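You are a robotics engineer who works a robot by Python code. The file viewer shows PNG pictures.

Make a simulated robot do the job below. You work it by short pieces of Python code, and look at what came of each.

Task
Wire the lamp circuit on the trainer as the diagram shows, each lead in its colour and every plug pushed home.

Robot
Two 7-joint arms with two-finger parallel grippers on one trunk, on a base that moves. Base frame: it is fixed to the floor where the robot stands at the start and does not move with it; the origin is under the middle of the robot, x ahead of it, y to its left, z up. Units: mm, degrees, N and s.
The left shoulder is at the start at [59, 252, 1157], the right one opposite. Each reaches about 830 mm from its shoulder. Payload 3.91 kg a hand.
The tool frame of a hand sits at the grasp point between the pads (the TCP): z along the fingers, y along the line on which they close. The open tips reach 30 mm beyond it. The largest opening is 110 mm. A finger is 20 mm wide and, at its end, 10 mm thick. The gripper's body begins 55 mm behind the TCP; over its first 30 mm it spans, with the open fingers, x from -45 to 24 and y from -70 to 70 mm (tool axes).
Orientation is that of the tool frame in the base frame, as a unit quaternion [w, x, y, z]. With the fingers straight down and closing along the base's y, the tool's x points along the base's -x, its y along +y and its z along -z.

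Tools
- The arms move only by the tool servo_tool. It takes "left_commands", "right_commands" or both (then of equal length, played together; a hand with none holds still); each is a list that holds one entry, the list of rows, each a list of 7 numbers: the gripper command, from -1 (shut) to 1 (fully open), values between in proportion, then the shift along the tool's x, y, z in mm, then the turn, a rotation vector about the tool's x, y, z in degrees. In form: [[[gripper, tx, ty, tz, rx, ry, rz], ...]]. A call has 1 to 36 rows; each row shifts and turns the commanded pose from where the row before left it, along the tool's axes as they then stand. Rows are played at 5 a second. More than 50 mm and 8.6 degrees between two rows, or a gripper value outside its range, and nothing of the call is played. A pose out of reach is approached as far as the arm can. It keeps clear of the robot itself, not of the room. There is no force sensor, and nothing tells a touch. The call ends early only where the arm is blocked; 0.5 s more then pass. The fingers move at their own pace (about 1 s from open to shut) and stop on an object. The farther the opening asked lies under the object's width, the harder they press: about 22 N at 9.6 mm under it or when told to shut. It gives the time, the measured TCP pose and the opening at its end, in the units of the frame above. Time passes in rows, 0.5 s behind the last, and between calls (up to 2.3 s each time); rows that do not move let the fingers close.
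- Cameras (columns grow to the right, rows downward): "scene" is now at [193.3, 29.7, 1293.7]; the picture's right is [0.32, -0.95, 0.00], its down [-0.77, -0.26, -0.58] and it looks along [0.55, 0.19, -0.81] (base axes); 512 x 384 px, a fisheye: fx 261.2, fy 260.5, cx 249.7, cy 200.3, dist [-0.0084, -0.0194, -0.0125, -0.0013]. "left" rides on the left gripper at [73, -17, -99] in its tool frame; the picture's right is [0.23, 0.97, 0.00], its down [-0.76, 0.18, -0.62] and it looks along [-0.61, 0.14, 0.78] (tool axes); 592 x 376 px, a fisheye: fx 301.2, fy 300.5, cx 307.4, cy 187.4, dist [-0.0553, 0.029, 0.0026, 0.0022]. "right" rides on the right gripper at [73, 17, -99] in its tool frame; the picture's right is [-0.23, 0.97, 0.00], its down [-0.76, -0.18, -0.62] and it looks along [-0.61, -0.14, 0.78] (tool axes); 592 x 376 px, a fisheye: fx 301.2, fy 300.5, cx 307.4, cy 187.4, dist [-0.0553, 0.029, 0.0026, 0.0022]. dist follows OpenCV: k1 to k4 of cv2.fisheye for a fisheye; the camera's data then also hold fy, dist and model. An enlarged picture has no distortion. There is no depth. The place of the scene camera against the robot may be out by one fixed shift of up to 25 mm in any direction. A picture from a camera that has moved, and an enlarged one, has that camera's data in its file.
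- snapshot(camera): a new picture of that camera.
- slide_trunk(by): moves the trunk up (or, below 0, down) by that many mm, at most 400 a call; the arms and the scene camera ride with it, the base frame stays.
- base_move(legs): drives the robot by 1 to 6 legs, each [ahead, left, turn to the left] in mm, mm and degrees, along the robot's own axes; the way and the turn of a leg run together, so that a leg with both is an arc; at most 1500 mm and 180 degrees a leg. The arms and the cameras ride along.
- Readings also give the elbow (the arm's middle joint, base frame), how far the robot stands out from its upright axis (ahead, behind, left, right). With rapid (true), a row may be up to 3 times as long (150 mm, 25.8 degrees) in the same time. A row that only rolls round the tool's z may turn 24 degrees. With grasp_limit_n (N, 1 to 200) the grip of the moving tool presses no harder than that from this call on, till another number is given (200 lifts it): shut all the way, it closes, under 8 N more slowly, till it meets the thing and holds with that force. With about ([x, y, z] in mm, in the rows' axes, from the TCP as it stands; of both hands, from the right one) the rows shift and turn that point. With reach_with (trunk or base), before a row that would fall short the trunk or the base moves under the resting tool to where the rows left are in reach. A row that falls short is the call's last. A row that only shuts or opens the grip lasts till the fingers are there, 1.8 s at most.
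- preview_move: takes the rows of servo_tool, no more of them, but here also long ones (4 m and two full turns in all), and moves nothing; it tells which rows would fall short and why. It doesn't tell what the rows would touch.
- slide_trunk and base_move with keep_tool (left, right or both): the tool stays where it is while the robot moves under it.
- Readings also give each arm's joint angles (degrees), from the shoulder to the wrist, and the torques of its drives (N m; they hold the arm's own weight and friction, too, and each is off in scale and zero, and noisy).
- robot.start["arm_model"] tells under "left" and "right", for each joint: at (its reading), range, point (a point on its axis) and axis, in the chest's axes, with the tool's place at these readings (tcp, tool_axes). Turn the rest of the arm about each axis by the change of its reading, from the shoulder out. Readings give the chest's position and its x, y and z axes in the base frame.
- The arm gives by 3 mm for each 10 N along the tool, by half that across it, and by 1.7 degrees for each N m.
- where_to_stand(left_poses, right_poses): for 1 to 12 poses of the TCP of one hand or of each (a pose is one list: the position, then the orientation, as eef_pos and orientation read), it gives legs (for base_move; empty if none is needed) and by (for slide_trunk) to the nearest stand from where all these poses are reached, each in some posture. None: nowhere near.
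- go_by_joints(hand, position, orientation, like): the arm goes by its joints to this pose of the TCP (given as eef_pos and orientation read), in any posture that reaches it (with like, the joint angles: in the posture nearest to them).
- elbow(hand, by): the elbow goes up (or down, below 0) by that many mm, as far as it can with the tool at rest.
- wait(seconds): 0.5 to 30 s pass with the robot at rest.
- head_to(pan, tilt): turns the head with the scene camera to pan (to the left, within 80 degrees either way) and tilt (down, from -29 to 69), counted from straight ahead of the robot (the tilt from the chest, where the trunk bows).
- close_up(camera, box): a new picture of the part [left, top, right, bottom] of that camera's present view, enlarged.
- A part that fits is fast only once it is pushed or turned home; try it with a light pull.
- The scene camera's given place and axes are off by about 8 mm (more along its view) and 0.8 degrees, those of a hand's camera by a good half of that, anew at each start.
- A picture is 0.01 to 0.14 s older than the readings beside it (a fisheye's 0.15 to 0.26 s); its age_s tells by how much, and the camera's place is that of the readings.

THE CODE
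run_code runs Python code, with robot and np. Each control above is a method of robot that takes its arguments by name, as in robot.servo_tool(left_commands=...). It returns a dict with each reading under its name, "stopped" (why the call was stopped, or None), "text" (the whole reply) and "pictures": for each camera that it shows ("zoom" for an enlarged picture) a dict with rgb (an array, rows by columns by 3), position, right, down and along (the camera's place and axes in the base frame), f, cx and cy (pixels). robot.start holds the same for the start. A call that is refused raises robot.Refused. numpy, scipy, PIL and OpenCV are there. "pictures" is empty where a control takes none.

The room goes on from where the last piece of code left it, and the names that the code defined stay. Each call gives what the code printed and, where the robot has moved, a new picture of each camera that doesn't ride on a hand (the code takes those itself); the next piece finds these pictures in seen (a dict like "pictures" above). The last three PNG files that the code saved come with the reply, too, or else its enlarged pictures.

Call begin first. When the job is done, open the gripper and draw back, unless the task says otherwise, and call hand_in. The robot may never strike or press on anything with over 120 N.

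Request:
begin()

```text
The code runs in /workdir/runs/start0.
time: 0.0
left_eef_pos: [457.3, 269.7, 1178.5]
left_orientation: [-0.001, -0.001, 1.0, -0.001]
left_gripper_width: 109.8
left_joint angles: [-14.1, 134.1, 58.1, 101.5, 124.0, -91.8, 46.3]
left_joint torques: [12.93, 5.37, 5.01, -2.85, -0.25, -0.26, -0.13]
left_elbow: [228.7, 473.4, 1342.5]
right_eef_pos: [357.5, -477.0, 1095.2]
right_orientation: [0.0, 0.001, 1.0, 0.001]
right_gripper_width: 110.0
right_joint angles: [38.4, 109.6, -4.5, 115.0, 111.3, -90.5, 22.1]
right_joint torques: [6.79, 13.49, 5.28, -1.83, -0.12, 0.07, -0.23]
right_elbow: [63.2, -567.2, 1271.7]
trunk travel left (down, up): [-419.0, 95.0]
robot x, y, heading: [-1.7, -0.7, 0.0]
stands out: [510.0, 283.0, 553.0, 641.0]
chest position: [40.4, 0.9, 1165.6]
chest axes: [[0.908, 0.0, -0.4189], [0.0, 1.0, 0.0], [0.4189, 0.0, 0.908]]
head pan, tilt: [18.5, 54.3]
at 0 s; pictures: scene
```

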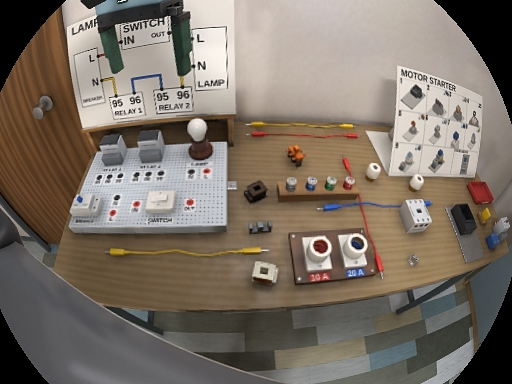

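```python
from PIL import Image
import json
def save(p,name,scale=1):
    im=Image.fromarray(p['rgb'])
    if scale!=1: im=im.resize((int(im.width*scale),int(im.height*scale)),Image.LANCZOS)
    im.save(name)
print(robot.start.keys())
print(robot.start['arm_model'])
r=robot.snapshot(camera='left'); save(r['pictures']['left'],'l.png',1.6)
print({k:v for k,v in r['pictures']['left'].items() if k!='rgb'})
r=robot.close_up(camera='scene',box=[60,0,250,140]); save(r['pictures']['zoom'],'z1.png')
r=robot.close_up(camera='scene',box=[60,110,250,250]); save(r['pictures']['zoom'],'z2.png')
print({k:v for k,v in r['pictures']['zoom'].items() if k!='rgb'}, r['pictures']['zoom']['rgb'].shape)
```

```text
dict_keys(['stopped', 'text', 'time', 'left_eef_pos', 'left_orientation', 'left_gripper_width', 'left_joint angles', 'left_joint torques', 'left_elbow', 'right_eef_pos', 'right_orientation', 'right_gripper_width', 'right_joint angles', 'right_joint torques', 'right_elbow', 'trunk travel left (down, up)', 'robot x, y, heading', 'stands out', 'chest position', 'chest axes', 'head pan, tilt', 'pictures', 'arm_model'])
{'left': {'at': [-14.14, 134.1, 58.12, 101.51, 124.0, -91.81, 46.33], 'range': [[-66.0, 170.0], [-23.0, 147.0], [-147.0, 147.0], [2.0, 144.0], [-164.0, 164.0], [-115.0, 115.0], [-172.0, 172.0]], 'point': [[20.0, 182.0, 0.0], [20.0, 252.0, 0.0], [37.0, 323.7, 67.4], [96.4, 473.3, 238.5], [165.7, 419.8, 292.4], [294.0, 269.0, 358.9], [317.0, 269.0, 308.9]], 'axis': [[0.0, -1.0, 0.0], [0.9697, 0.0, -0.2443], [-0.17, -0.7181, -0.6748], [0.7307, 0.3676, -0.5752], [-0.614, 0.7223, -0.3184], [-0.656, -0.6912, -0.3031], [-0.4194, 0.0, 0.9078]], 'slides': [False, False, False, False, False, False, False], 'tcp': [373.7, 269.0, 186.4], 'tool_axes': [[-0.9078, -0.0011, -0.4194], [-0.0009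, 1.0, -0.0005], [0.4194, 0.0, -0.9078]]}, 'right': {'at': [38.39, 109.57, -4.5, 115.02, 111.3, -90.54, 22.08], 'range': [[-66.0, 170.0], [-23.0, 147.0], [-147.0, 147.0], [2.0, 144.0], [-164.0, 164.0], [-115.0, 115.0], [-172.0, 172.0]], 'point': [[20.0, -182.0, 0.0], [20.0, -252.0, 0.0], [-0.8, -346.1, 26.2], [-24.4, -566.4, 104.2], [62.8, -555.5, 157.6], [237.7, -477.2, 240.6], [260.8, -477.2, 190.7]], 'axis': [[0.0, -1.0, 0.0], [-0.7838, 0.0, -0.6211], [-0.2081, -0.9422, 0.2626], [-0.5219, 0.334, 0.7849], [0.8376, 0.3747, 0.3975], [0.3399, -0.9271, 0.1576], [0.4197, -0.0005, -0.9077]], 'slides': [False, False, False, False, False, False, False], 'tcp': [317.5, -477.3, 68.1], 'tool_axes': [[-0.9077, 0.0013, -0.4197], [0.0014, 1.0, 0.0001], [0.4197, -0.0005, -0.9077]]}}
{'position': array([ 383.8,  251.2, 1276.1]), 'right': array([-2.264e-01,  9.740e-01, -4.000e-04]), 'down': array([0.7611, 0.1772, 0.624 ]), 'along': array([ 0.6079,  0.141 , -0.7814]), 'f': 301.2, 'cx': 307.4, 'cy': 187.4, 'fy': 300.5, 'dist': array([-0.0553,  0.029 ,  0.0026,  0.0022]), 'model': 'fisheye', 'age_s': 0.161}
{'position': array([ 193.3,   29.7, 1293.7]), 'right': array([ 0.3177, -0.9482,  0.    ]), 'down': array([-0.7701, -0.2581, -0.5833]), 'along': array([ 0.5531,  0.1853, -0.8122]), 'f': 528.8, 'cx': 511.3, 'cy': 313.9, 'age_s': 0.228} (512, 512, 3)
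at 0 s; pictures: l.png, z1.png, z2.png
```

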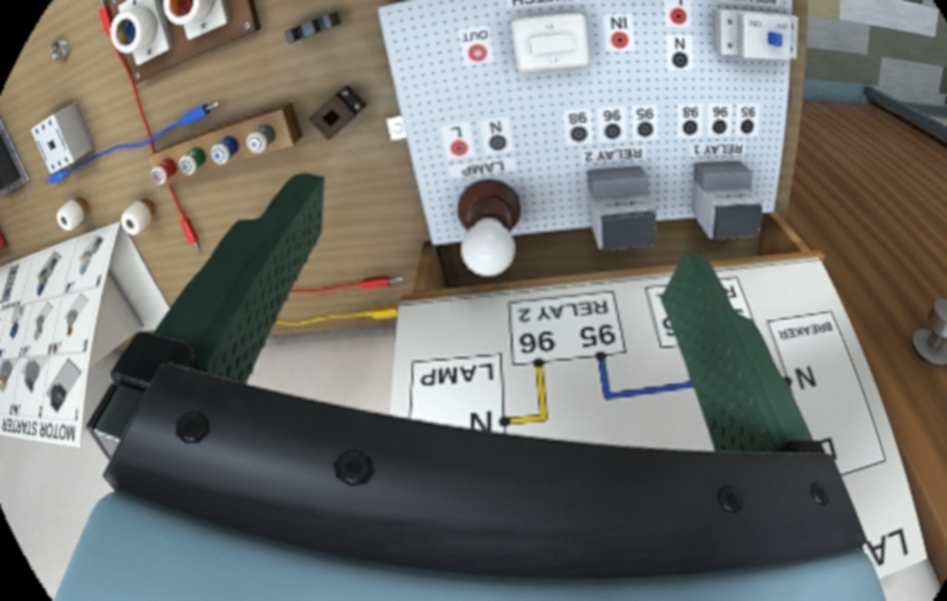

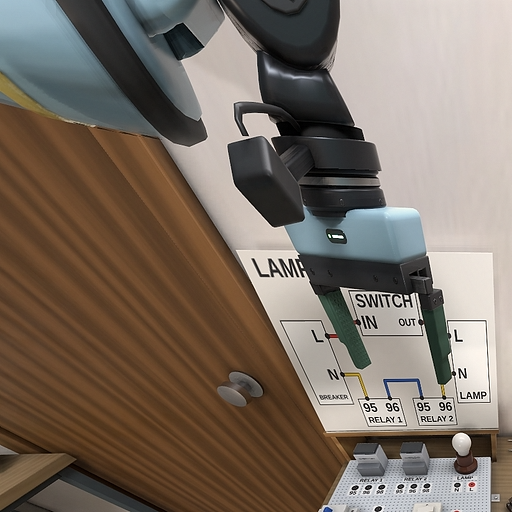

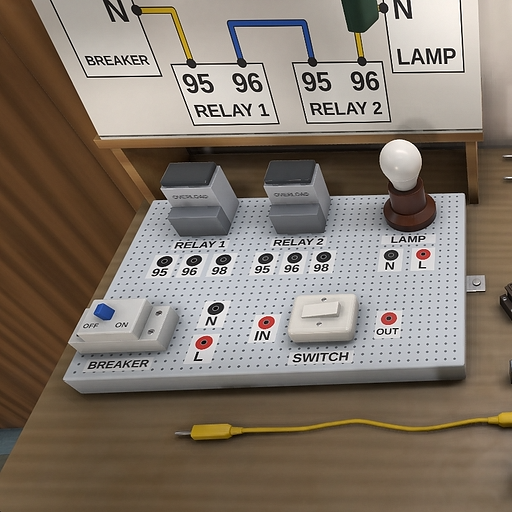

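```python
import cv2
from scipy.spatial.transform import Rotation as Rot
S={}   # last state
def upd(r):
    for k,v in r.items():
        if k not in('pictures','text'): S[k]=v
    return r
upd(robot.start)
def q2R(q): return Rot.from_quat([q[1],q[2],q[3],q[0]]).as_matrix()
def R2q(R):
    q=Rot.from_matrix(R).as_quat(); return [float(q[3]),float(q[0]),float(q[1]),float(q[2])]
def pose(h): return np.array(S[h+'_eef_pos'],float), q2R(S[h+'_orientation'])
def ray(p,u,v):
    if p.get('model')=='fisheye':
        K=np.array([[p['f'],0,p['cx']],[0,p['fy'],p['cy']],[0,0,1.]])
        xy=cv2.fisheye.undistortPoints(np.array([[[u,v]]],float),K,np.array(p['dist'],float))[0,0]
    else:
        xy=np.array([(u-p['cx'])/p['f'],(v-p['cy'])/p.get('fy',p['f'])])
    d=np.array(p['right'])*xy[0]+np.array(p['down'])*xy[1]+np.array(p['along'])
    return np.array(p['position'],float), d/np.linalg.norm(d)
def proj(p,X):
    X=np.array(X,float)-np.array(p['position'])
    c=np.array([X@p['right'],X@p['down'],X@p['along']])
    if p.get('model')=='fisheye':
        K=np.array([[p['f'],0,p['cx']],[0,p['fy'],p['cy']],[0,0,1.]])
        return cv2.fisheye.distortPoints(np.array([[c[:2]/c[2]]]),K,np.array(p['dist'],float))[0,0]
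    return np.array([p['cx']+p['f']*c[0]/c[2],p['cy']+p.get('fy',p['f'])*c[1]/c[2]])
def onz(p,u,v,z):
    o,d=ray(p,u,v); return o+d*(z-o[2])/d[2]
def tri(obs):
    A=np.zeros((3,3));b=np.zeros(3);rs=[]
    for p,u,v in obs:
        o,d=ray(p,u,v);M=np.eye(3)-np.outer(d,d);A+=M;b+=M@o;rs.append((o,M))
    X=np.linalg.solve(A,b)
    return X,[round(float(np.linalg.norm(M@(X-o))),1) for o,M in rs]
def snap(c):
    r=robot.snapshot(camera=c); return r['pictures'][c]
def zoom(c,box,name=None,scale=1):
    r=robot.close_up(camera=c,box=[int(round(b)) for b in box]); p=r['pictures']['zoom']
    if name: save(p,name,scale)
    return p
np.set_printoptions(precision=1,suppress=True)
z1=zoom('scene',[235,100,385,200],'z1.png',1.5)
z2=zoom('scene',[300,170,450,290],'z2.png',1.5)
z3=zoom('scene',[95,200,285,300],'z3.png',1.5)
print(z1['rgb'].shape)
```

```text
(512, 512, 3)
at 0 s; pictures: z1.png, z2.png, z3.png
```

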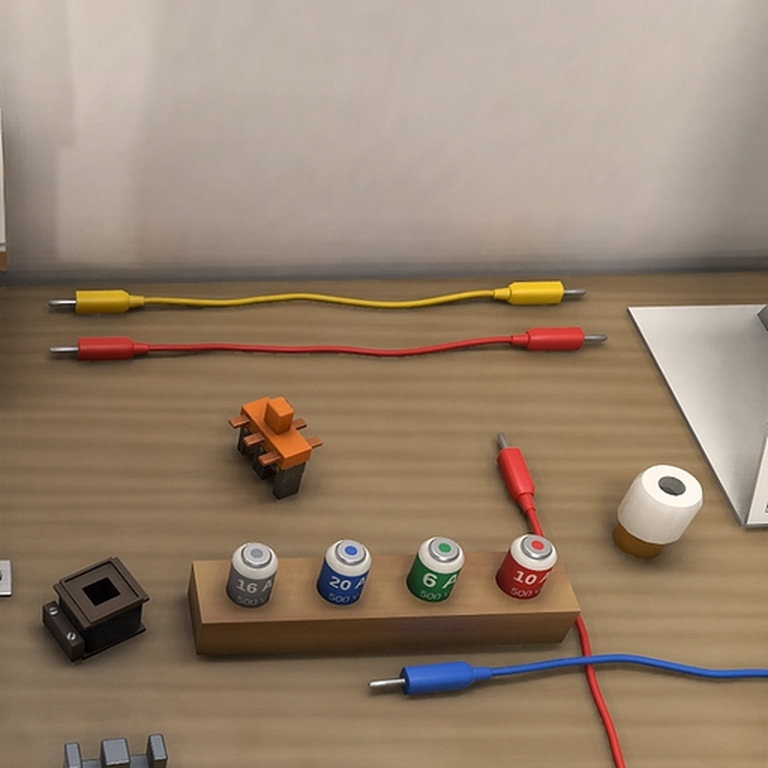

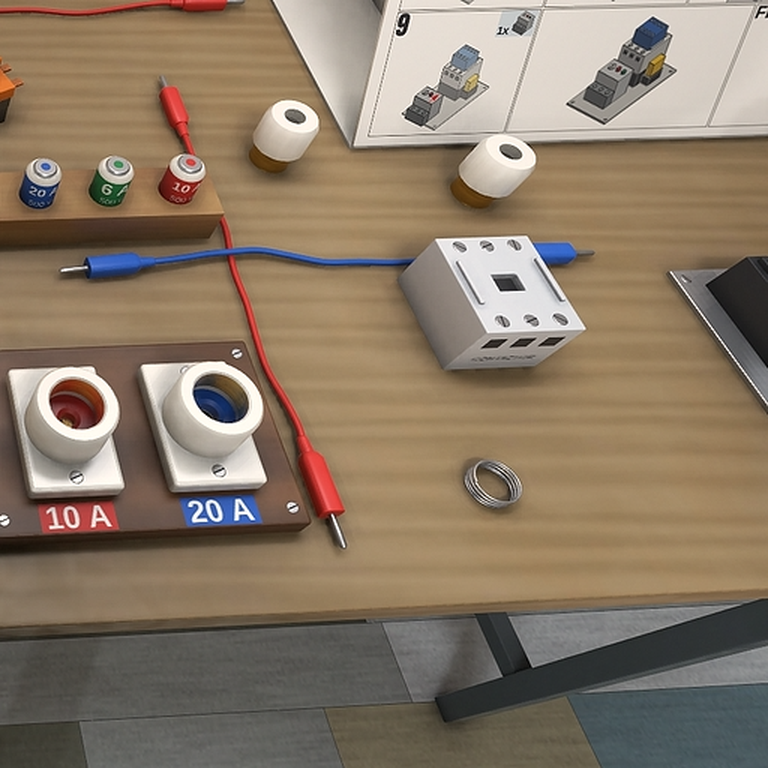

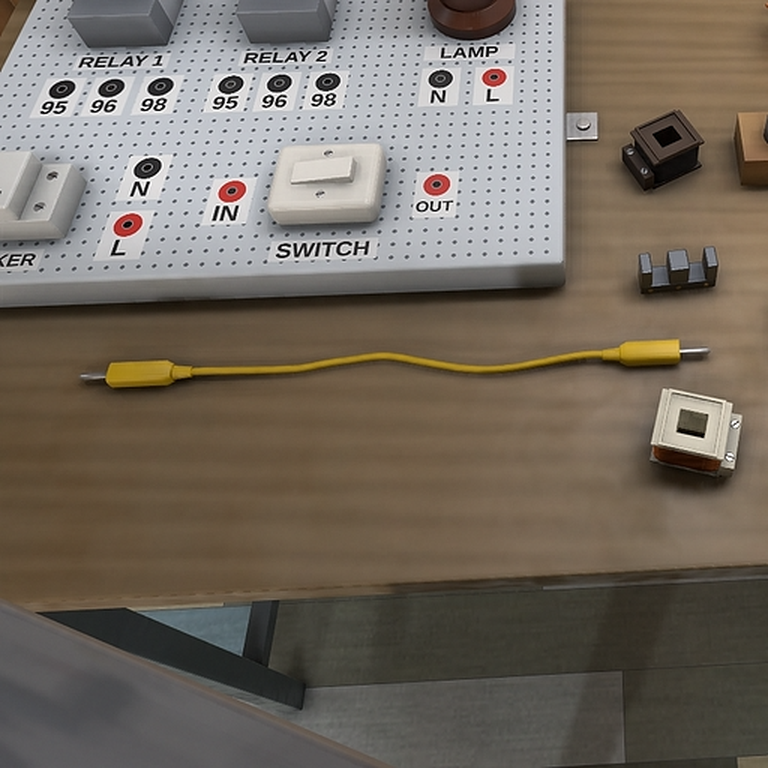

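```python
G={'left':1.0,'right':1.0}
def mkrows(p0,R0,wps,g,step=40,astep=7.5):
    rows=[];p=p0.copy();R=R0.copy()
    for wp in wps:
        p1,R1=np.array(wp[0],float),wp[1]
        if R1 is None: R1=R
        gg=wp[2] if len(wp)>2 and wp[2] is not None else g
        g=gg
        rv=Rot.from_matrix(R.T@R1).as_rotvec()
        n=max(1,int(np.ceil(np.linalg.norm(p1-p)/step)),int(np.ceil(np.degrees(np.linalg.norm(rv))/astep)))
        dp=(p1-p)/n; dR=Rot.from_rotvec(rv/n).as_matrix()
        for i in range(n):
            rows.append([float(gg)]+[float(x) for x in R.T@dp]+[float(x) for x in np.degrees(rv/n)])
            R=R@dR
        p=p1
    return rows,g
def show(h):
    p,R=pose(h); print(h,'p',p,'z',np.round(R[:,2],3).tolist(),'x',np.round(R[:,0],3).tolist(),'w',S[h+'_gripper_width'],'j',S[h+'_joint angles'],'t',S['time'])
def play(h,rows,**kw):
    r=None
    for i in range(0,len(rows),36):
        r=upd(robot.servo_tool(**{h+'_commands':[rows[i:i+36]]},**kw))
        if r['stopped']:
            print('STOPPED',r['stopped']); break
    return r
def path(h,wps,step=40,astep=7.5,quiet=False,**kw):
    p0,R0=pose(h)
    rows,g=mkrows(p0,R0,wps,G[h],step,astep)
    r=play(h,rows,**kw); G[h]=g
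    if not quiet: show(h)
    return r
def go(h,p,R=None,g=None,**kw): return path(h,[(p,R,g)],**kw)
def prev(h,wps):
    p0,R0=pose(h)
    rows,g=mkrows(p0,R0,wps,G[h],1000,1000)
    r=robot.preview_move(**{h+'_commands':[rows]}); print(r['text']); return r
def Rz(a): return Rot.from_euler('z',a,degrees=True).as_matrix()
def Ry(a): return Rot.from_euler('y',a,degrees=True).as_matrix()
def Rx(a): return Rot.from_euler('x',a,degrees=True).as_matrix()
RD=np.array([[-1,0,0],[0,1,0],[0,0,-1.]])
P0=robot.start['pictures']['scene']
L0=snap('left')
r=go('left',[380,400,1150],RD)
print(r['text'])
zd=zoom('scene',[60,0,250,130],'z1.png',1.5)
L1=snap('left'); save(L1,'l.png',1.6)
```

```text
left p [ 379.6  400.9 1148.8] z [0.004, -0.002, -1.0] x [-1.0, -0.0, -0.004] w 109.8 j [-1.9, 107.2, 50.4, 114.6, 114.0, -103.0, 38.4] t 1.3
time: 1.3
left_eef_pos: [379.6, 400.9, 1148.8]
left_orientation: [0.002, 0.0, 1.0, -0.001]
left_gripper_width: 109.8
left_joint angles: [-1.9, 107.2, 50.4, 114.6, 114.0, -103.0, 38.4]
left_joint torques: [8.1, 11.41, 5.14, -1.76, -0.23, -0.3, -0.09]
left_elbow: [131.9, 561.6, 1257.7]
right_eef_pos: [357.5, -476.9, 1095.3]
right_orientation: [0.001, 0.0, 1.0, 0.001]
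right_gripper_width: 110.0
right_joint angles: [38.4, 109.6, -4.5, 115.0, 111.3, -90.5, 22.1]
right_joint torques: [6.24, 14.19, 5.51, -1.59, -0.19, 0.09, -0.19]
right_elbow: [64.6, -564.5, 1271.3]
left joints allow a turn about the tool's z of: [210.0, -160.0]
trunk travel left (down, up): [-419.0, 95.0]
robot x, y, heading: [-1.7, -0.7, 0.0]
stands out: [431.0, 283.0, 638.0, 641.0]
chest position: [40.4, 1.0, 1165.6]
chest axes: [[0.908, -0.0001, -0.419], [0.0001, 1.0, 0.0], [0.419, 0.0, 0.908]]
head pan, tilt: [18.5, 54.3]
at 1 s; pictures: scene, z1.png, l.png
```

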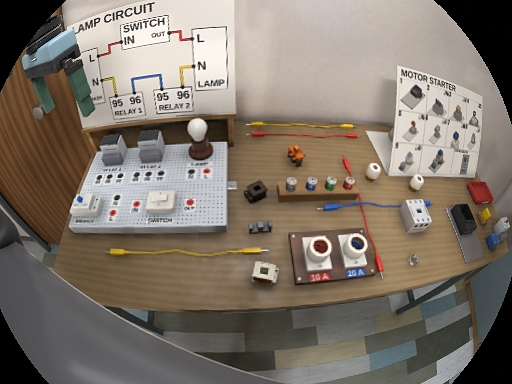

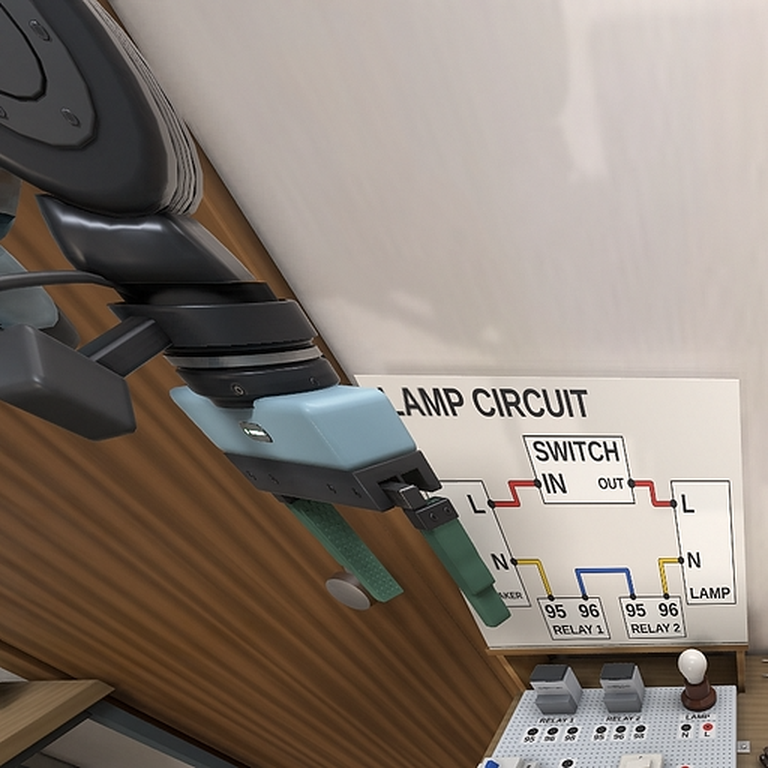

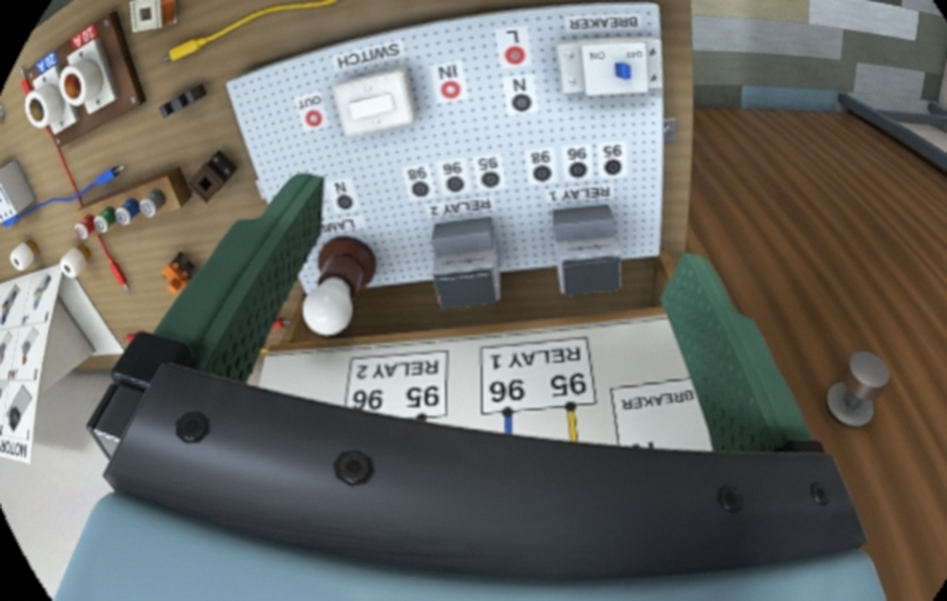

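```python
a={'OUT':(478,51),'IN':(619,39),'BL':(678,15),'BN':(680,60),'LN':(497,143),'R2_98':(578,134),'R2_96':(612,131),'R2_95':(645,129),'R1_98':(690,128),'R1_96':(720,127),'R1_95':(747,127)}
b={'OUT':(314,118),'IN':(450,89),'BL':(515,55),'BN':(521,103),'LN':(345,202),'R2_98':(420,189),'R2_96':(455,184),'R2_95':(490,179),'R1_98':(542,174),'R1_96':(577,169),'R1_95':(612,167)}
for k in a:
    print(k,tri([(L0,(a[k][0]+.5)/1.6-.5,(a[k][1]+.5)/1.6-.5),(L1,(b[k][0]+.5)/1.6-.5,(b[k][1]+.5)/1.6-.5)]))
R0=snap('right'); save(R0,'r.png',1.6)
robot.head_to(pan=0,tilt=60)
```

```text
OUT (array([448.5, 253.5, 851.5]), [0.1, 0.1])
IN (array([403.4, 368.9, 852.3]), [0.6, 0.6])
BL (array([362.1, 413.8, 853. ]), [0.3, 0.3])
BN (array([402.1, 429. , 854.4]), [0.7, 0.7])
LN (array([532.2, 289.9, 847.2]), [0.9, 0.9])
R2_98 (array([503.3, 360.3, 850.3]), [0.9, 0.9])
R2_96 (array([491.2, 390.7, 850.7]), [0.7, 0.7])
R2_95 (array([478.8, 420.4, 852.5]), [0.9, 0.9])
R1_98 (array([462.6, 464.1, 852.9]), [0.8, 0.8])
R1_96 (array([449.3, 492.9, 855.4]), [1.4, 1.4])
R1_95 (array([438.7, 523.3, 854.2]), [1.0, 1.0])
at 3 s; pictures: scene, r.png
```

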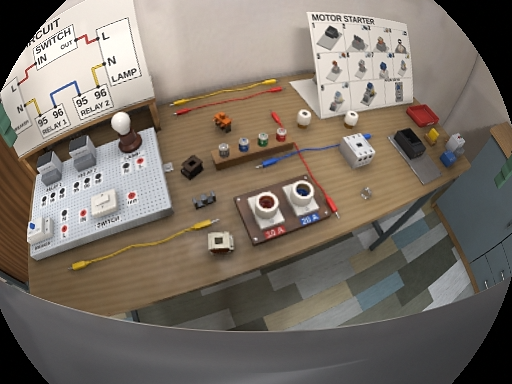

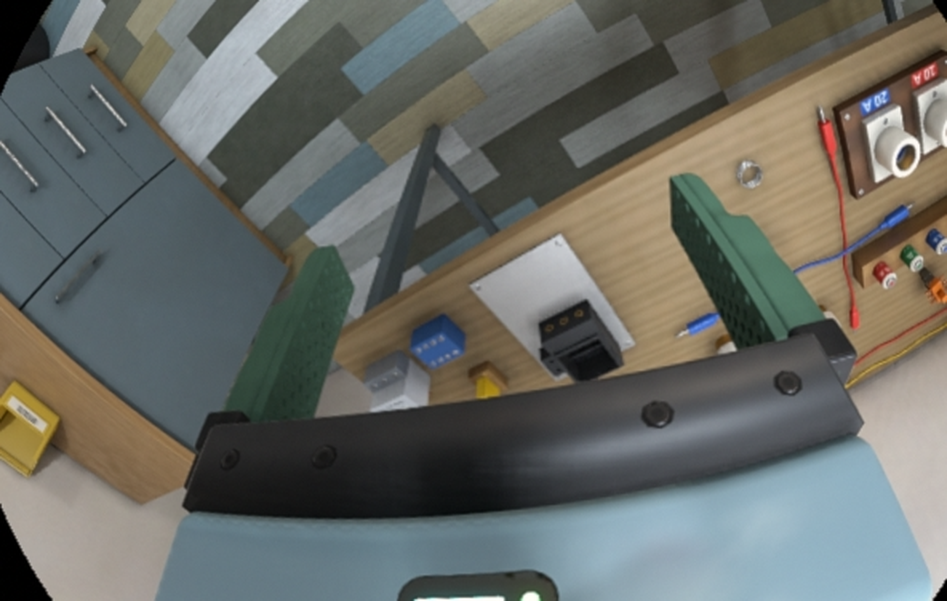

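```python
TA=21.5
RT=Rz(TA)
def W(u,v,z): return RT@np.array([u,v,z],float)
def T(X): return RT.T@np.array(X,float)
def projN(p,X):
    X=np.asarray(X,float).reshape(-1,3)-np.array(p['position'])
    c=np.stack([X@p['right'],X@p['down'],X@p['along']],1)
    if p.get('model')=='fisheye':
        r=np.hypot(c[:,0],c[:,1]); th=np.arctan2(r,c[:,2]); k=p['dist']
        td=th*(1+k[0]*th**2+k[1]*th**4+k[2]*th**6+k[3]*th**8)
        s=td/np.maximum(r,1e-9)
        return np.stack([p['cx']+p['f']*c[:,0]*s,p['cy']+p['fy']*c[:,1]*s],1)
    zz=np.where(c[:,2]>1e-6,c[:,2],1e-6)
    return np.stack([p['cx']+p['f']*c[:,0]/zz,p['cy']+p.get('fy',p['f'])*c[:,1]/zz],1)
def ortho(p,z,ur,vr,s=1.0,grid=50,name=None):
    us=np.arange(ur[1],ur[0],-1/s); vs=np.arange(vr[1],vr[0],-1/s)
    V,U=np.meshgrid(vs,us)
    X=np.stack([U.ravel(),V.ravel(),np.full(U.size,z)],1)@RT.T
    uv=projN(p,X).astype(np.float32).reshape(U.shape+(2,))
    im=cv2.remap(p['rgb'],uv[...,0],uv[...,1],cv2.INTER_CUBIC)
    im=np.ascontiguousarray(im)
    if grid:
        ov=im.copy()
        for u in np.arange(np.ceil(ur[0]/grid)*grid,ur[1],grid):
            y=int(round((ur[1]-u)*s)); cv2.line(ov,(0,y),(im.shape[1],y),(0,255,255),1); cv2.putText(im,str(int(u)),(2,y-2),0,0.4,(255,255,0),1);cv2.putText(ov,str(int(u)),(2,y-2),0,0.4,(255,255,0),1)
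        for v in np.arange(np.ceil(vr[0]/grid)*grid,vr[1],grid):
            x=int(round((vr[1]-v)*s)); cv2.line(ov,(x,0),(x,im.shape[0]),(0,255,255),1); cv2.putText(im,str(int(v)),(x+2,12),0,0.4,(255,255,0),1);cv2.putText(ov,str(int(v)),(x+2,12),0,0.4,(255,255,0),1)
        im=cv2.addWeighted(im,0.7,ov,0.3,0)
    if name: Image.fromarray(im).save(name)
    return im
# table height from plug tips seen by scene and hand cameras
print(tri([(P0,271,250),(L1,166/1.6,58/1.6)]))
print(tri([(P0,382,277),(R0,820/1.6,106/1.6)]))
print(tri([(P0,317,209),(R0,914/1.6,204/1.6),(L0,218/1.6,103/1.6)]))
ortho(P0,825,(250,900),(-800,500),1.1,name='o.png');
```

```text
(array([412.4,  60. , 814. ]), [3.7, 3.7])
(array([ 418.9, -182.1,  818.7]), [0.4, 0.4])
(array([543.6, -13.2, 818.2]), [1.4, 1.9, 0.9])
at 3 s; pictures: o.png
```

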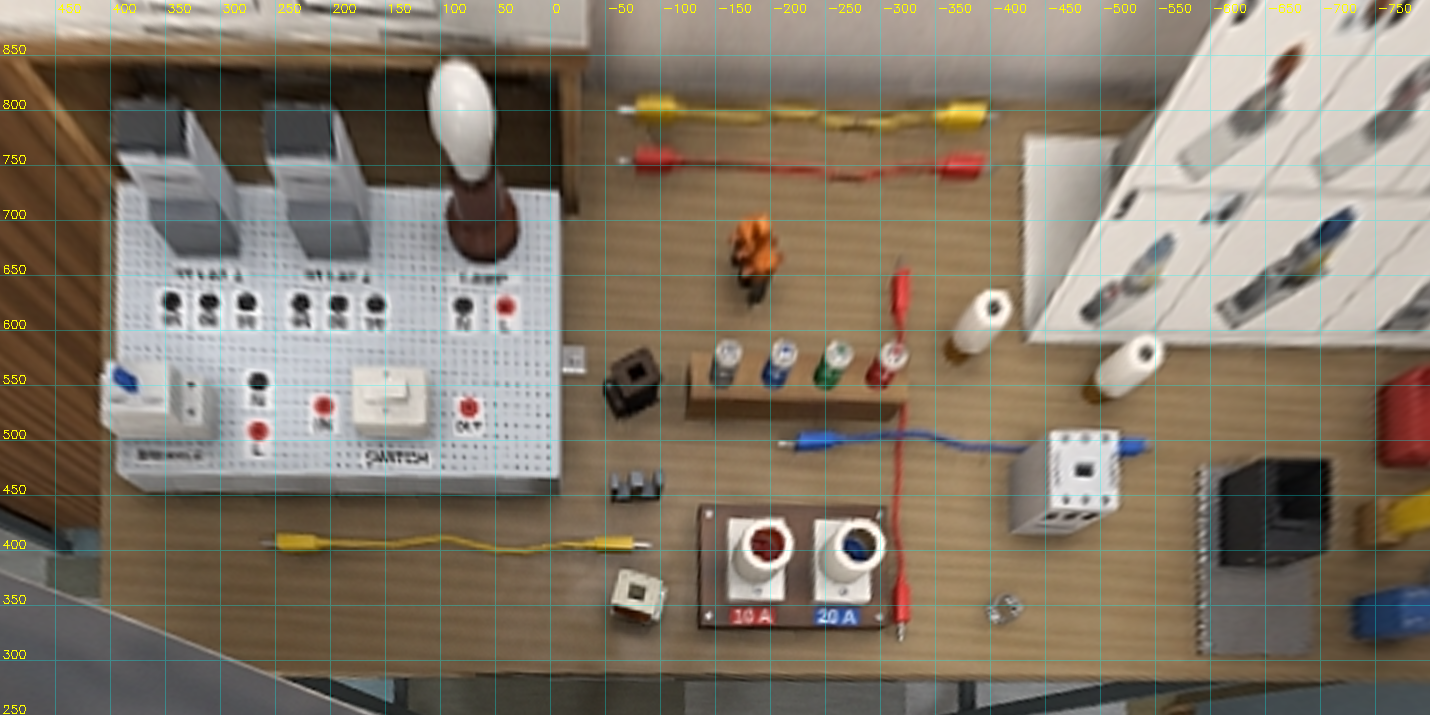

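```python
print('left foot',T(onz(z3,303/1.5,707/1.5,0)), T(onz(z3,262/1.5,660/1.5,0)))
print('right foot',T(onz(z2,443/1.5,718/1.5,0)),T(onz(R0,433/1.6,127/1.6,0)))
r=robot.head_to(pan=25,tilt=69); upd(r)
p=zoom('left',[90,0,140,50],'z1.png')
Pn=snap('scene')
uv=proj(Pn,W(410,245,820)); print(uv)
p=zoom('scene',[uv[0]-25,uv[1]-25,uv[0]+25,uv[1]+25],'z2.png')
```

```text
left foot [319.7 376.8   0. ] [375.3 438.8   0. ]
right foot [ 317.1 -848.     0. ] [ 322.  -874.3    0. ]
[127.4 164.7]
at 4 s; pictures: scene, z1.png, z2.png
```

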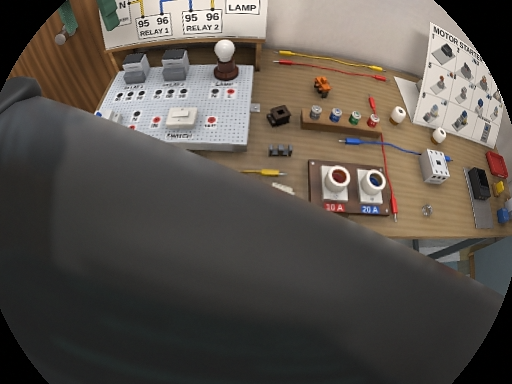

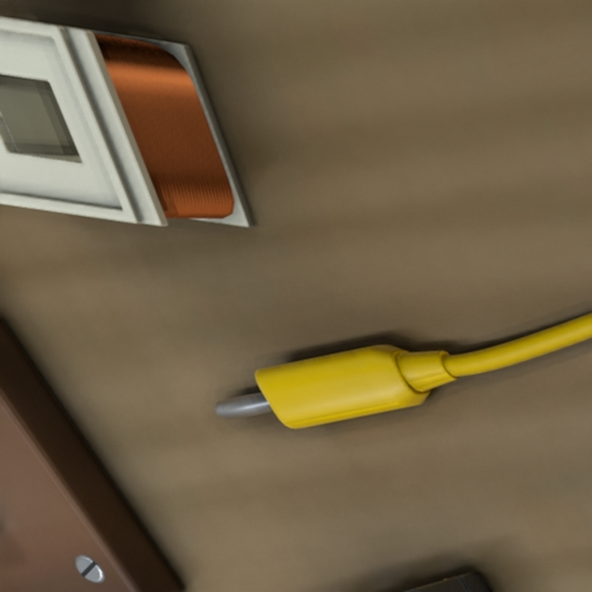

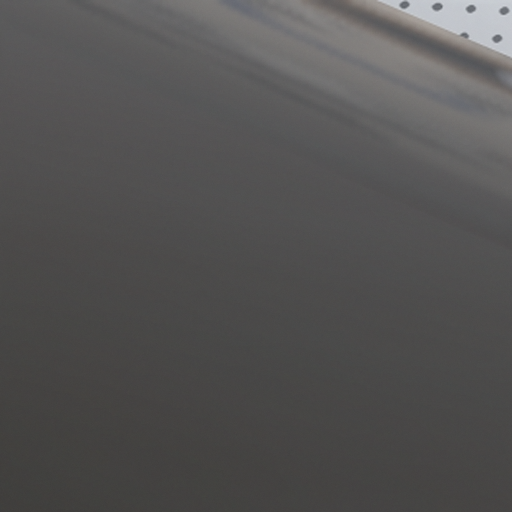

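```python
upd(robot.head_to(pan=5,tilt=50))
r=upd(robot.base_move(legs=[[0,0,21.5],[0,80,0]]))
print(r['text'])
```

```text
time: 7.4
left_eef_pos: [176.6, 589.3, 1148.1]
left_orientation: [0.0, -0.187, 0.982, -0.001]
left_gripper_width: 109.8
left_joint angles: [-1.9, 107.4, 50.4, 114.4, 114.1, -103.1, 38.4]
left_joint torques: [8.86, 11.34, 5.47, -1.64, -0.16, -0.28, -0.16]
left_elbow: [-116.1, 648.0, 1257.8]
right_eef_pos: [476.3, -235.6, 1095.8]
right_orientation: [0.001, -0.186, 0.983, -0.002]
right_gripper_width: 110.0
right_joint angles: [38.4, 109.6, -4.5, 115.0, 111.3, -90.5, 22.1]
right_joint torques: [6.27, 13.68, 5.23, -1.94, -0.21, 0.07, -0.22]
right_elbow: [239.3, -429.0, 1268.4]
trunk travel left (down, up): [-419.0, 95.0]
robot x, y, heading: [-27.1, 72.9, 21.3]
stands out: [432.0, 283.0, 640.0, 638.0]
chest position: [6.9, 91.8, 1167.5]
chest axes: [[0.8456, 0.3309, -0.4189], [-0.3654, 0.9309, -0.0022], [0.3893, 0.1549, 0.908]]
head pan, tilt: [5.0, 50.0]
at 7 s; pictures: scene
```

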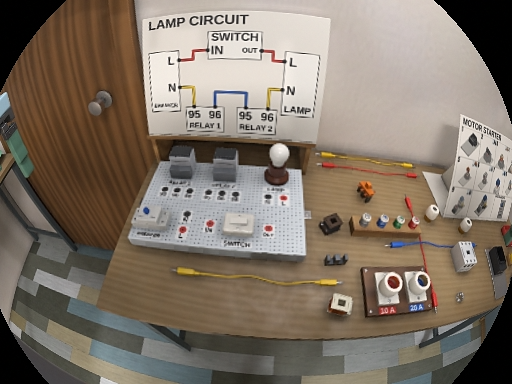

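```python
def ori(yaw,tilt,roll=0): return RT@Rz(yaw)@Ry(-tilt)@RD@Rz(roll)
def showT(h):
    p,R=pose(h); Rt=RT.T@R
    print(h,'T',T(p),'z',np.round(Rt[:,2],3).tolist(),'x',np.round(Rt[:,0],3).tolist(),'w',S[h+'_gripper_width'],'j',S[h+'_joint angles'],'elb',T(S[h+'_elbow']),'t',S['time'])
def pathT(h,wps,**kw):
    r=path(h,[(W(*w[0]),)+tuple(w[1:]) for w in wps],quiet=True,**kw); showT(h); return r
def goT(h,p,R=None,g=None,**kw): return pathT(h,[(p,R,g)],**kw)
def shot(c):
    r=robot.snapshot(camera=c); p=r['pictures'][c]; return p,r
goT('left',(470,230,1020),ori(0,0))
p,r=shot('left'); print(r.keys()); save(p,'l.png',1.6)
uv=proj(p,W(510,195,851)); z=zoom('left',[uv[0]-45,uv[1]-45,uv[0]+45,uv[1]+45],'z1.png',1.5)
print({k:v for k,v in z.items() if k!='rgb'})
np.set_printoptions(precision=4,suppress=True);print(p['position'],p['right'],p['down'],p['along'],S['left_orientation']);np.set_printoptions(precision=1,suppress=True)
```

```text
left T [ 469.3  226.3 1019.6] z [0.0, 0.0, -1.0] x [-1.0, -0.001, 0.0] w 109.8 j [-37.4, 147.0, 65.1, 107.4, 109.7, -75.3, 66.9] elb [ 324.9  490.7 1278.6] t 9.6
dict_keys(['stopped', 'text', 'taken', 'pictures'])
{'position': array([ 291.7,  340.3, 1119.3]), 'right': array([-0.6,  0.8, -0. ]), 'down': array([0.6, 0.4, 0.6]), 'along': array([ 0.5,  0.4, -0.8]), 'f': 1688.0, 'cx': 556.0, 'cy': 826.3, 'age_s': 0.178}
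[ 291.7  340.3 1119.3] [-0.5671  0.8236 -0.0012] [0.6431 0.4439 0.624 ] [ 0.5145  0.3532 -0.7813] [0.0, -0.187, 0.982, 0.0]
at 10 s; pictures: scene, l.png, z1.png
```

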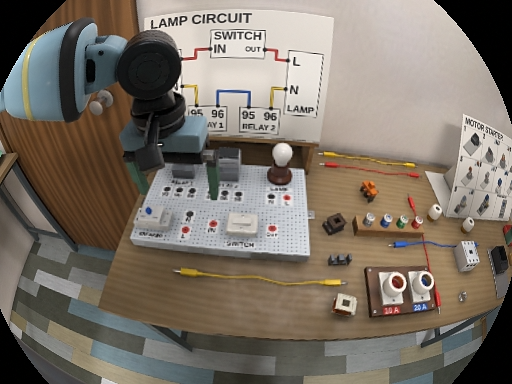

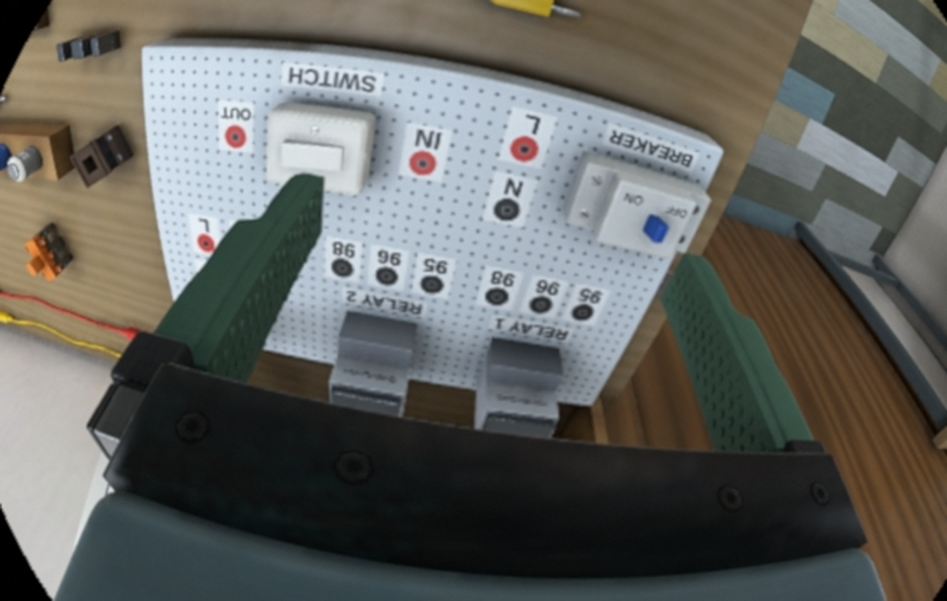

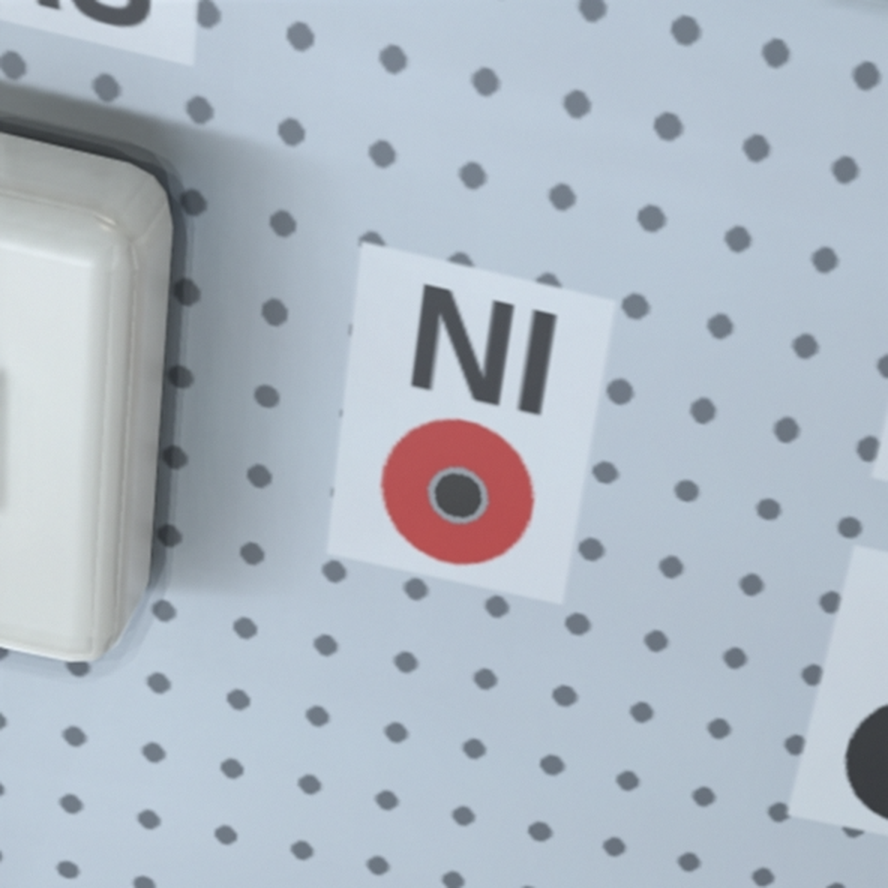

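```python
from scipy import ndimage as ndi
SOCK={'OUT':[510,71],'IN':[510,195],'BL':[488,252],'BN':[531,252],'LN':[600,75],'LL':[600,40],'R2_98':[600,151],'R2_96':[600,183],'R2_95':[600,216],'R1_98':[600,262],'R1_96':[600,294],'R1_95':[600,326]}
RED={'OUT','IN','BL','LL'}
ZB=851.
def zoomat(c,p,X,half_mm,name=None,scale=1,corr=None):
    pp=p if corr is None else corr(p)
    uv=projN(pp,X)[0]; d=np.linalg.norm(np.array(X)-pp['position'])
    h=max(12,half_mm*p['f']/d)
    H,Wd=p['rgb'].shape[:2]
    if not(3<uv[0]<Wd-3 and 3<uv[1]<H-3): return None
    box=[max(0,uv[0]-h),max(0,uv[1]-h),min(Wd,uv[0]+h),min(H,uv[1]+h)]
    return zoom(c,box,name,scale)
def detsock(z,k,zz=None,c0=None):
    u,v=SOCK[k][:2] if c0 is None else c0; s=6; zz=ZB if zz is None else zz
    im=ortho(z,zz,(u-22,u+22),(v-22,v+22),s,grid=0).astype(float)
    if k in RED: m=(im[...,0]-im[...,1])>0.25*im[...,0]+8
    else:
        g=im.max(2); hi=np.percentile(g,80); m=(g<0.55*hi)&(g>3)
    m=ndi.binary_fill_holes(m); m=ndi.binary_opening(m,iterations=8)
    lab,n=ndi.label(m); best=None
    for i in range(1,n+1):
        yy,xx=np.nonzero(lab==i); A=len(yy)/s/s
        if not 200<A<320: continue
        ev=np.linalg.eigvalsh(np.cov(np.stack([yy,xx])))/s/s
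        if ev[1]/ev[0]>1.18 or abs(A/(4*np.pi*np.sqrt(ev[0]*ev[1]))-1)>0.01: continue
        c=np.array([u+22-yy.mean()/s,v+22-xx.mean()/s]); dd=np.linalg.norm(c-[u,v])
        if dd<13 and (best is None or dd<best[0]): best=(dd,c,A)
    return best
OBS={'left':[],'right':[],'scene':[]}
def collect(c,keys=None):
    p=snap(c); out={}
    for k in (keys or SOCK):
        try: z=zoomat(c,p,W(*SOCK[k][:2],ZB),26)
        except robot.Refused as e: continue
        if z is None: continue
        b=detsock(z,k)
        if b is None: continue
        X=W(*b[1],ZB)-z['position']; Rc=np.stack([z['right'],z['down'],z['along']],1)
        d=Rc.T@X; out[k]=d/np.linalg.norm(d)
        print(k,b[1],round(b[2]),end='; ')
    print()
    OBS[c].append({'pos':np.array(p['position']),'R':np.stack([p['right'],p['down'],p['along']],1),'d':out,'tool':pose(c) if c!='scene' else None})
    return p
import time
t=time.time(); collect('left'); print(time.time()-t)
r=upd(robot.elbow(hand='left',by=-120)); showT('left')
p=collect('left'); save(p,'l.png')
```

```text
OUT [511.8  67.7] 209; IN [512.1 193.8] 210; BL [489.8 250.9] 212; BN [532.6 250.8] 209; LL [600.9  36.4] 209; R2_98 [601.3 149. ] 207; R2_96 [601.4 181.6] 206; R2_95 [601.5 214.1] 208; R1_98 [601.7 261. ] 211; R1_96 [601.8 293.6] 212; R1_95 [601.9 326.2] 210; 
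18.181238651275635
left T [ 469.7  226.1 1019.8] z [0.002, -0.0, -1.0] x [-1.0, -0.001, -0.002] w 109.8 j [-64.4, 143.8, 99.3, 107.4, 93.2, -99.0, 71.6] elb [ 345.4  503.9 1162.3] t 11.1
OUT [512.   67.4] 208; IN [512.4 193.2] 209; BL [490.2 250.3] 212; BN [533.  250.3] 209; LL [600.8  36.3] 207; R2_98 [601.5 148.5] 206; R2_96 [601.7 181.1] 205; R2_95 [601.8 213.5] 208; R1_98 [602.1 260.5] 212; R1_96 [602.3 293.1] 213; R1_95 [602.4 325.7] 210;
at 11 s; pictures: scene, l.png
```

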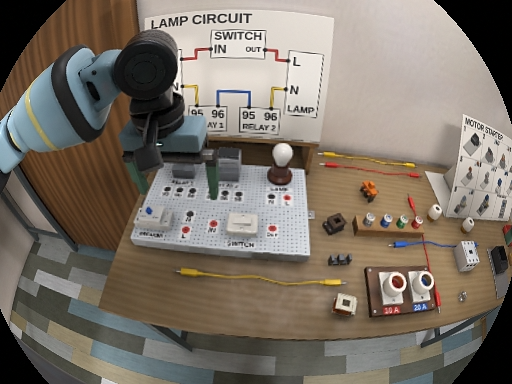

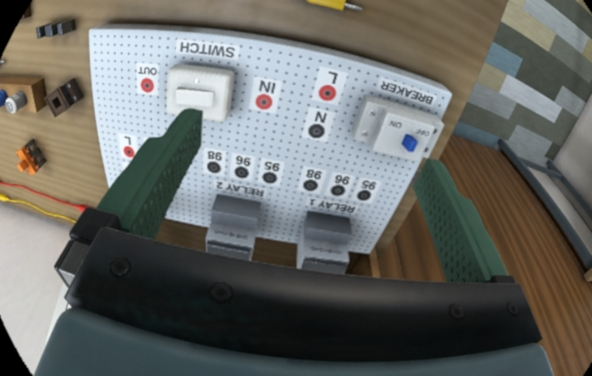

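```python
for k,v in {'OUT':[511.8,67.7],'IN':[512.1,193.8],'BL':[489.8,250.9],'BN':[532.6,250.8],'LL':[600.9,36.4],'LN':[601,69]}.items(): SOCK[k]=v
def collect(c,keys=None):
    p=snap(c); out={}; H,Wd=p['rgb'].shape[:2]
    keys=list(keys or SOCK); uv={k:projN(p,W(*SOCK[k][:2],ZB))[0] for k in keys}
    keys=[k for k in keys if 12<uv[k][0]<Wd-12 and 12<uv[k][1]<(H-12 if c=='scene' else 240)]
    while keys:
        k0=min(keys,key=lambda k:uv[k][0]); grp=[k0]
        for k in sorted(keys,key=lambda k:np.linalg.norm(uv[k]-uv[k0])):
            a=np.array([uv[j] for j in grp+[k]])
            if k!=k0 and (a.max(0)-a.min(0)).max()<130: grp.append(k)
        a=np.array([uv[j] for j in grp]); lo=a.min(0)-28; hi=a.max(0)+28
        keys=[k for k in keys if k not in grp]
        try: z=zoom(c,[max(0,lo[0]),max(0,lo[1]),min(Wd,hi[0]),min(H,hi[1])])
        except robot.Refused as e: print(e); continue
        for k in grp:
            b=detsock(z,k)
            if b is None: continue
            X=W(*b[1],ZB)-z['position']; Rc=np.stack([z['right'],z['down'],z['along']],1)
            d=Rc.T@X; out[k]=d/np.linalg.norm(d)
            print(k,b[1],end='; ')
    print()
    OBS[c].append({'pos':np.array(p['position']),'R':np.stack([p['right'],p['down'],p['along']],1),'d':out,'tool':pose(c) if c!='scene' else None})
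    return p
t=time.time()
goT('left',(520,220,990),ori(-30,25)); p=collect('left'); save(p,'l1.png')
goT('left',(560,150,960),ori(-30,30)); p=collect('left'); save(p,'l2.png')
print(time.time()-t)
```

```text
left T [520.7 221.2 991.5] z [0.366, -0.211, -0.906] x [-0.781, 0.46, -0.423] w 109.8 j [-53.1, 137.4, 76.2, 114.1, 78.2, -62.9, 45.2] elb [ 319.3  536.2 1205.7] t 12.8
OUT [514.1  65. ]; LN [605.1  69.4]; R2_98 [605.7 146.5]; R2_96 [606.  179.7]; R2_95 [606.2 212.6]; R1_98 [606.6 260.3]; BN [535.9 250.1]; R1_96 [606.9 293.5]; R1_95 [607.2 326.7]; 
left T [553.4 159.8 964.1] z [0.416, -0.243, -0.876] x [-0.761, 0.434, -0.482] w 109.8 j [-66.6, 146.8, 86.9, 105.6, 67.1, -65.9, 47.7] elb [ 354.   488.6 1149.2] t 13.9
LL [599.   38.9]; R2_98 [599.4 150.3]; R2_96 [599.6 182.8]; R2_95 [599.7 215.2]; R1_98 [599.9 262.1]; R1_96 [600.  294.8]; R1_95 [600.2 327.6]; 
15.073160171508789
at 14 s; pictures: scene, l1.png, l2.png
```

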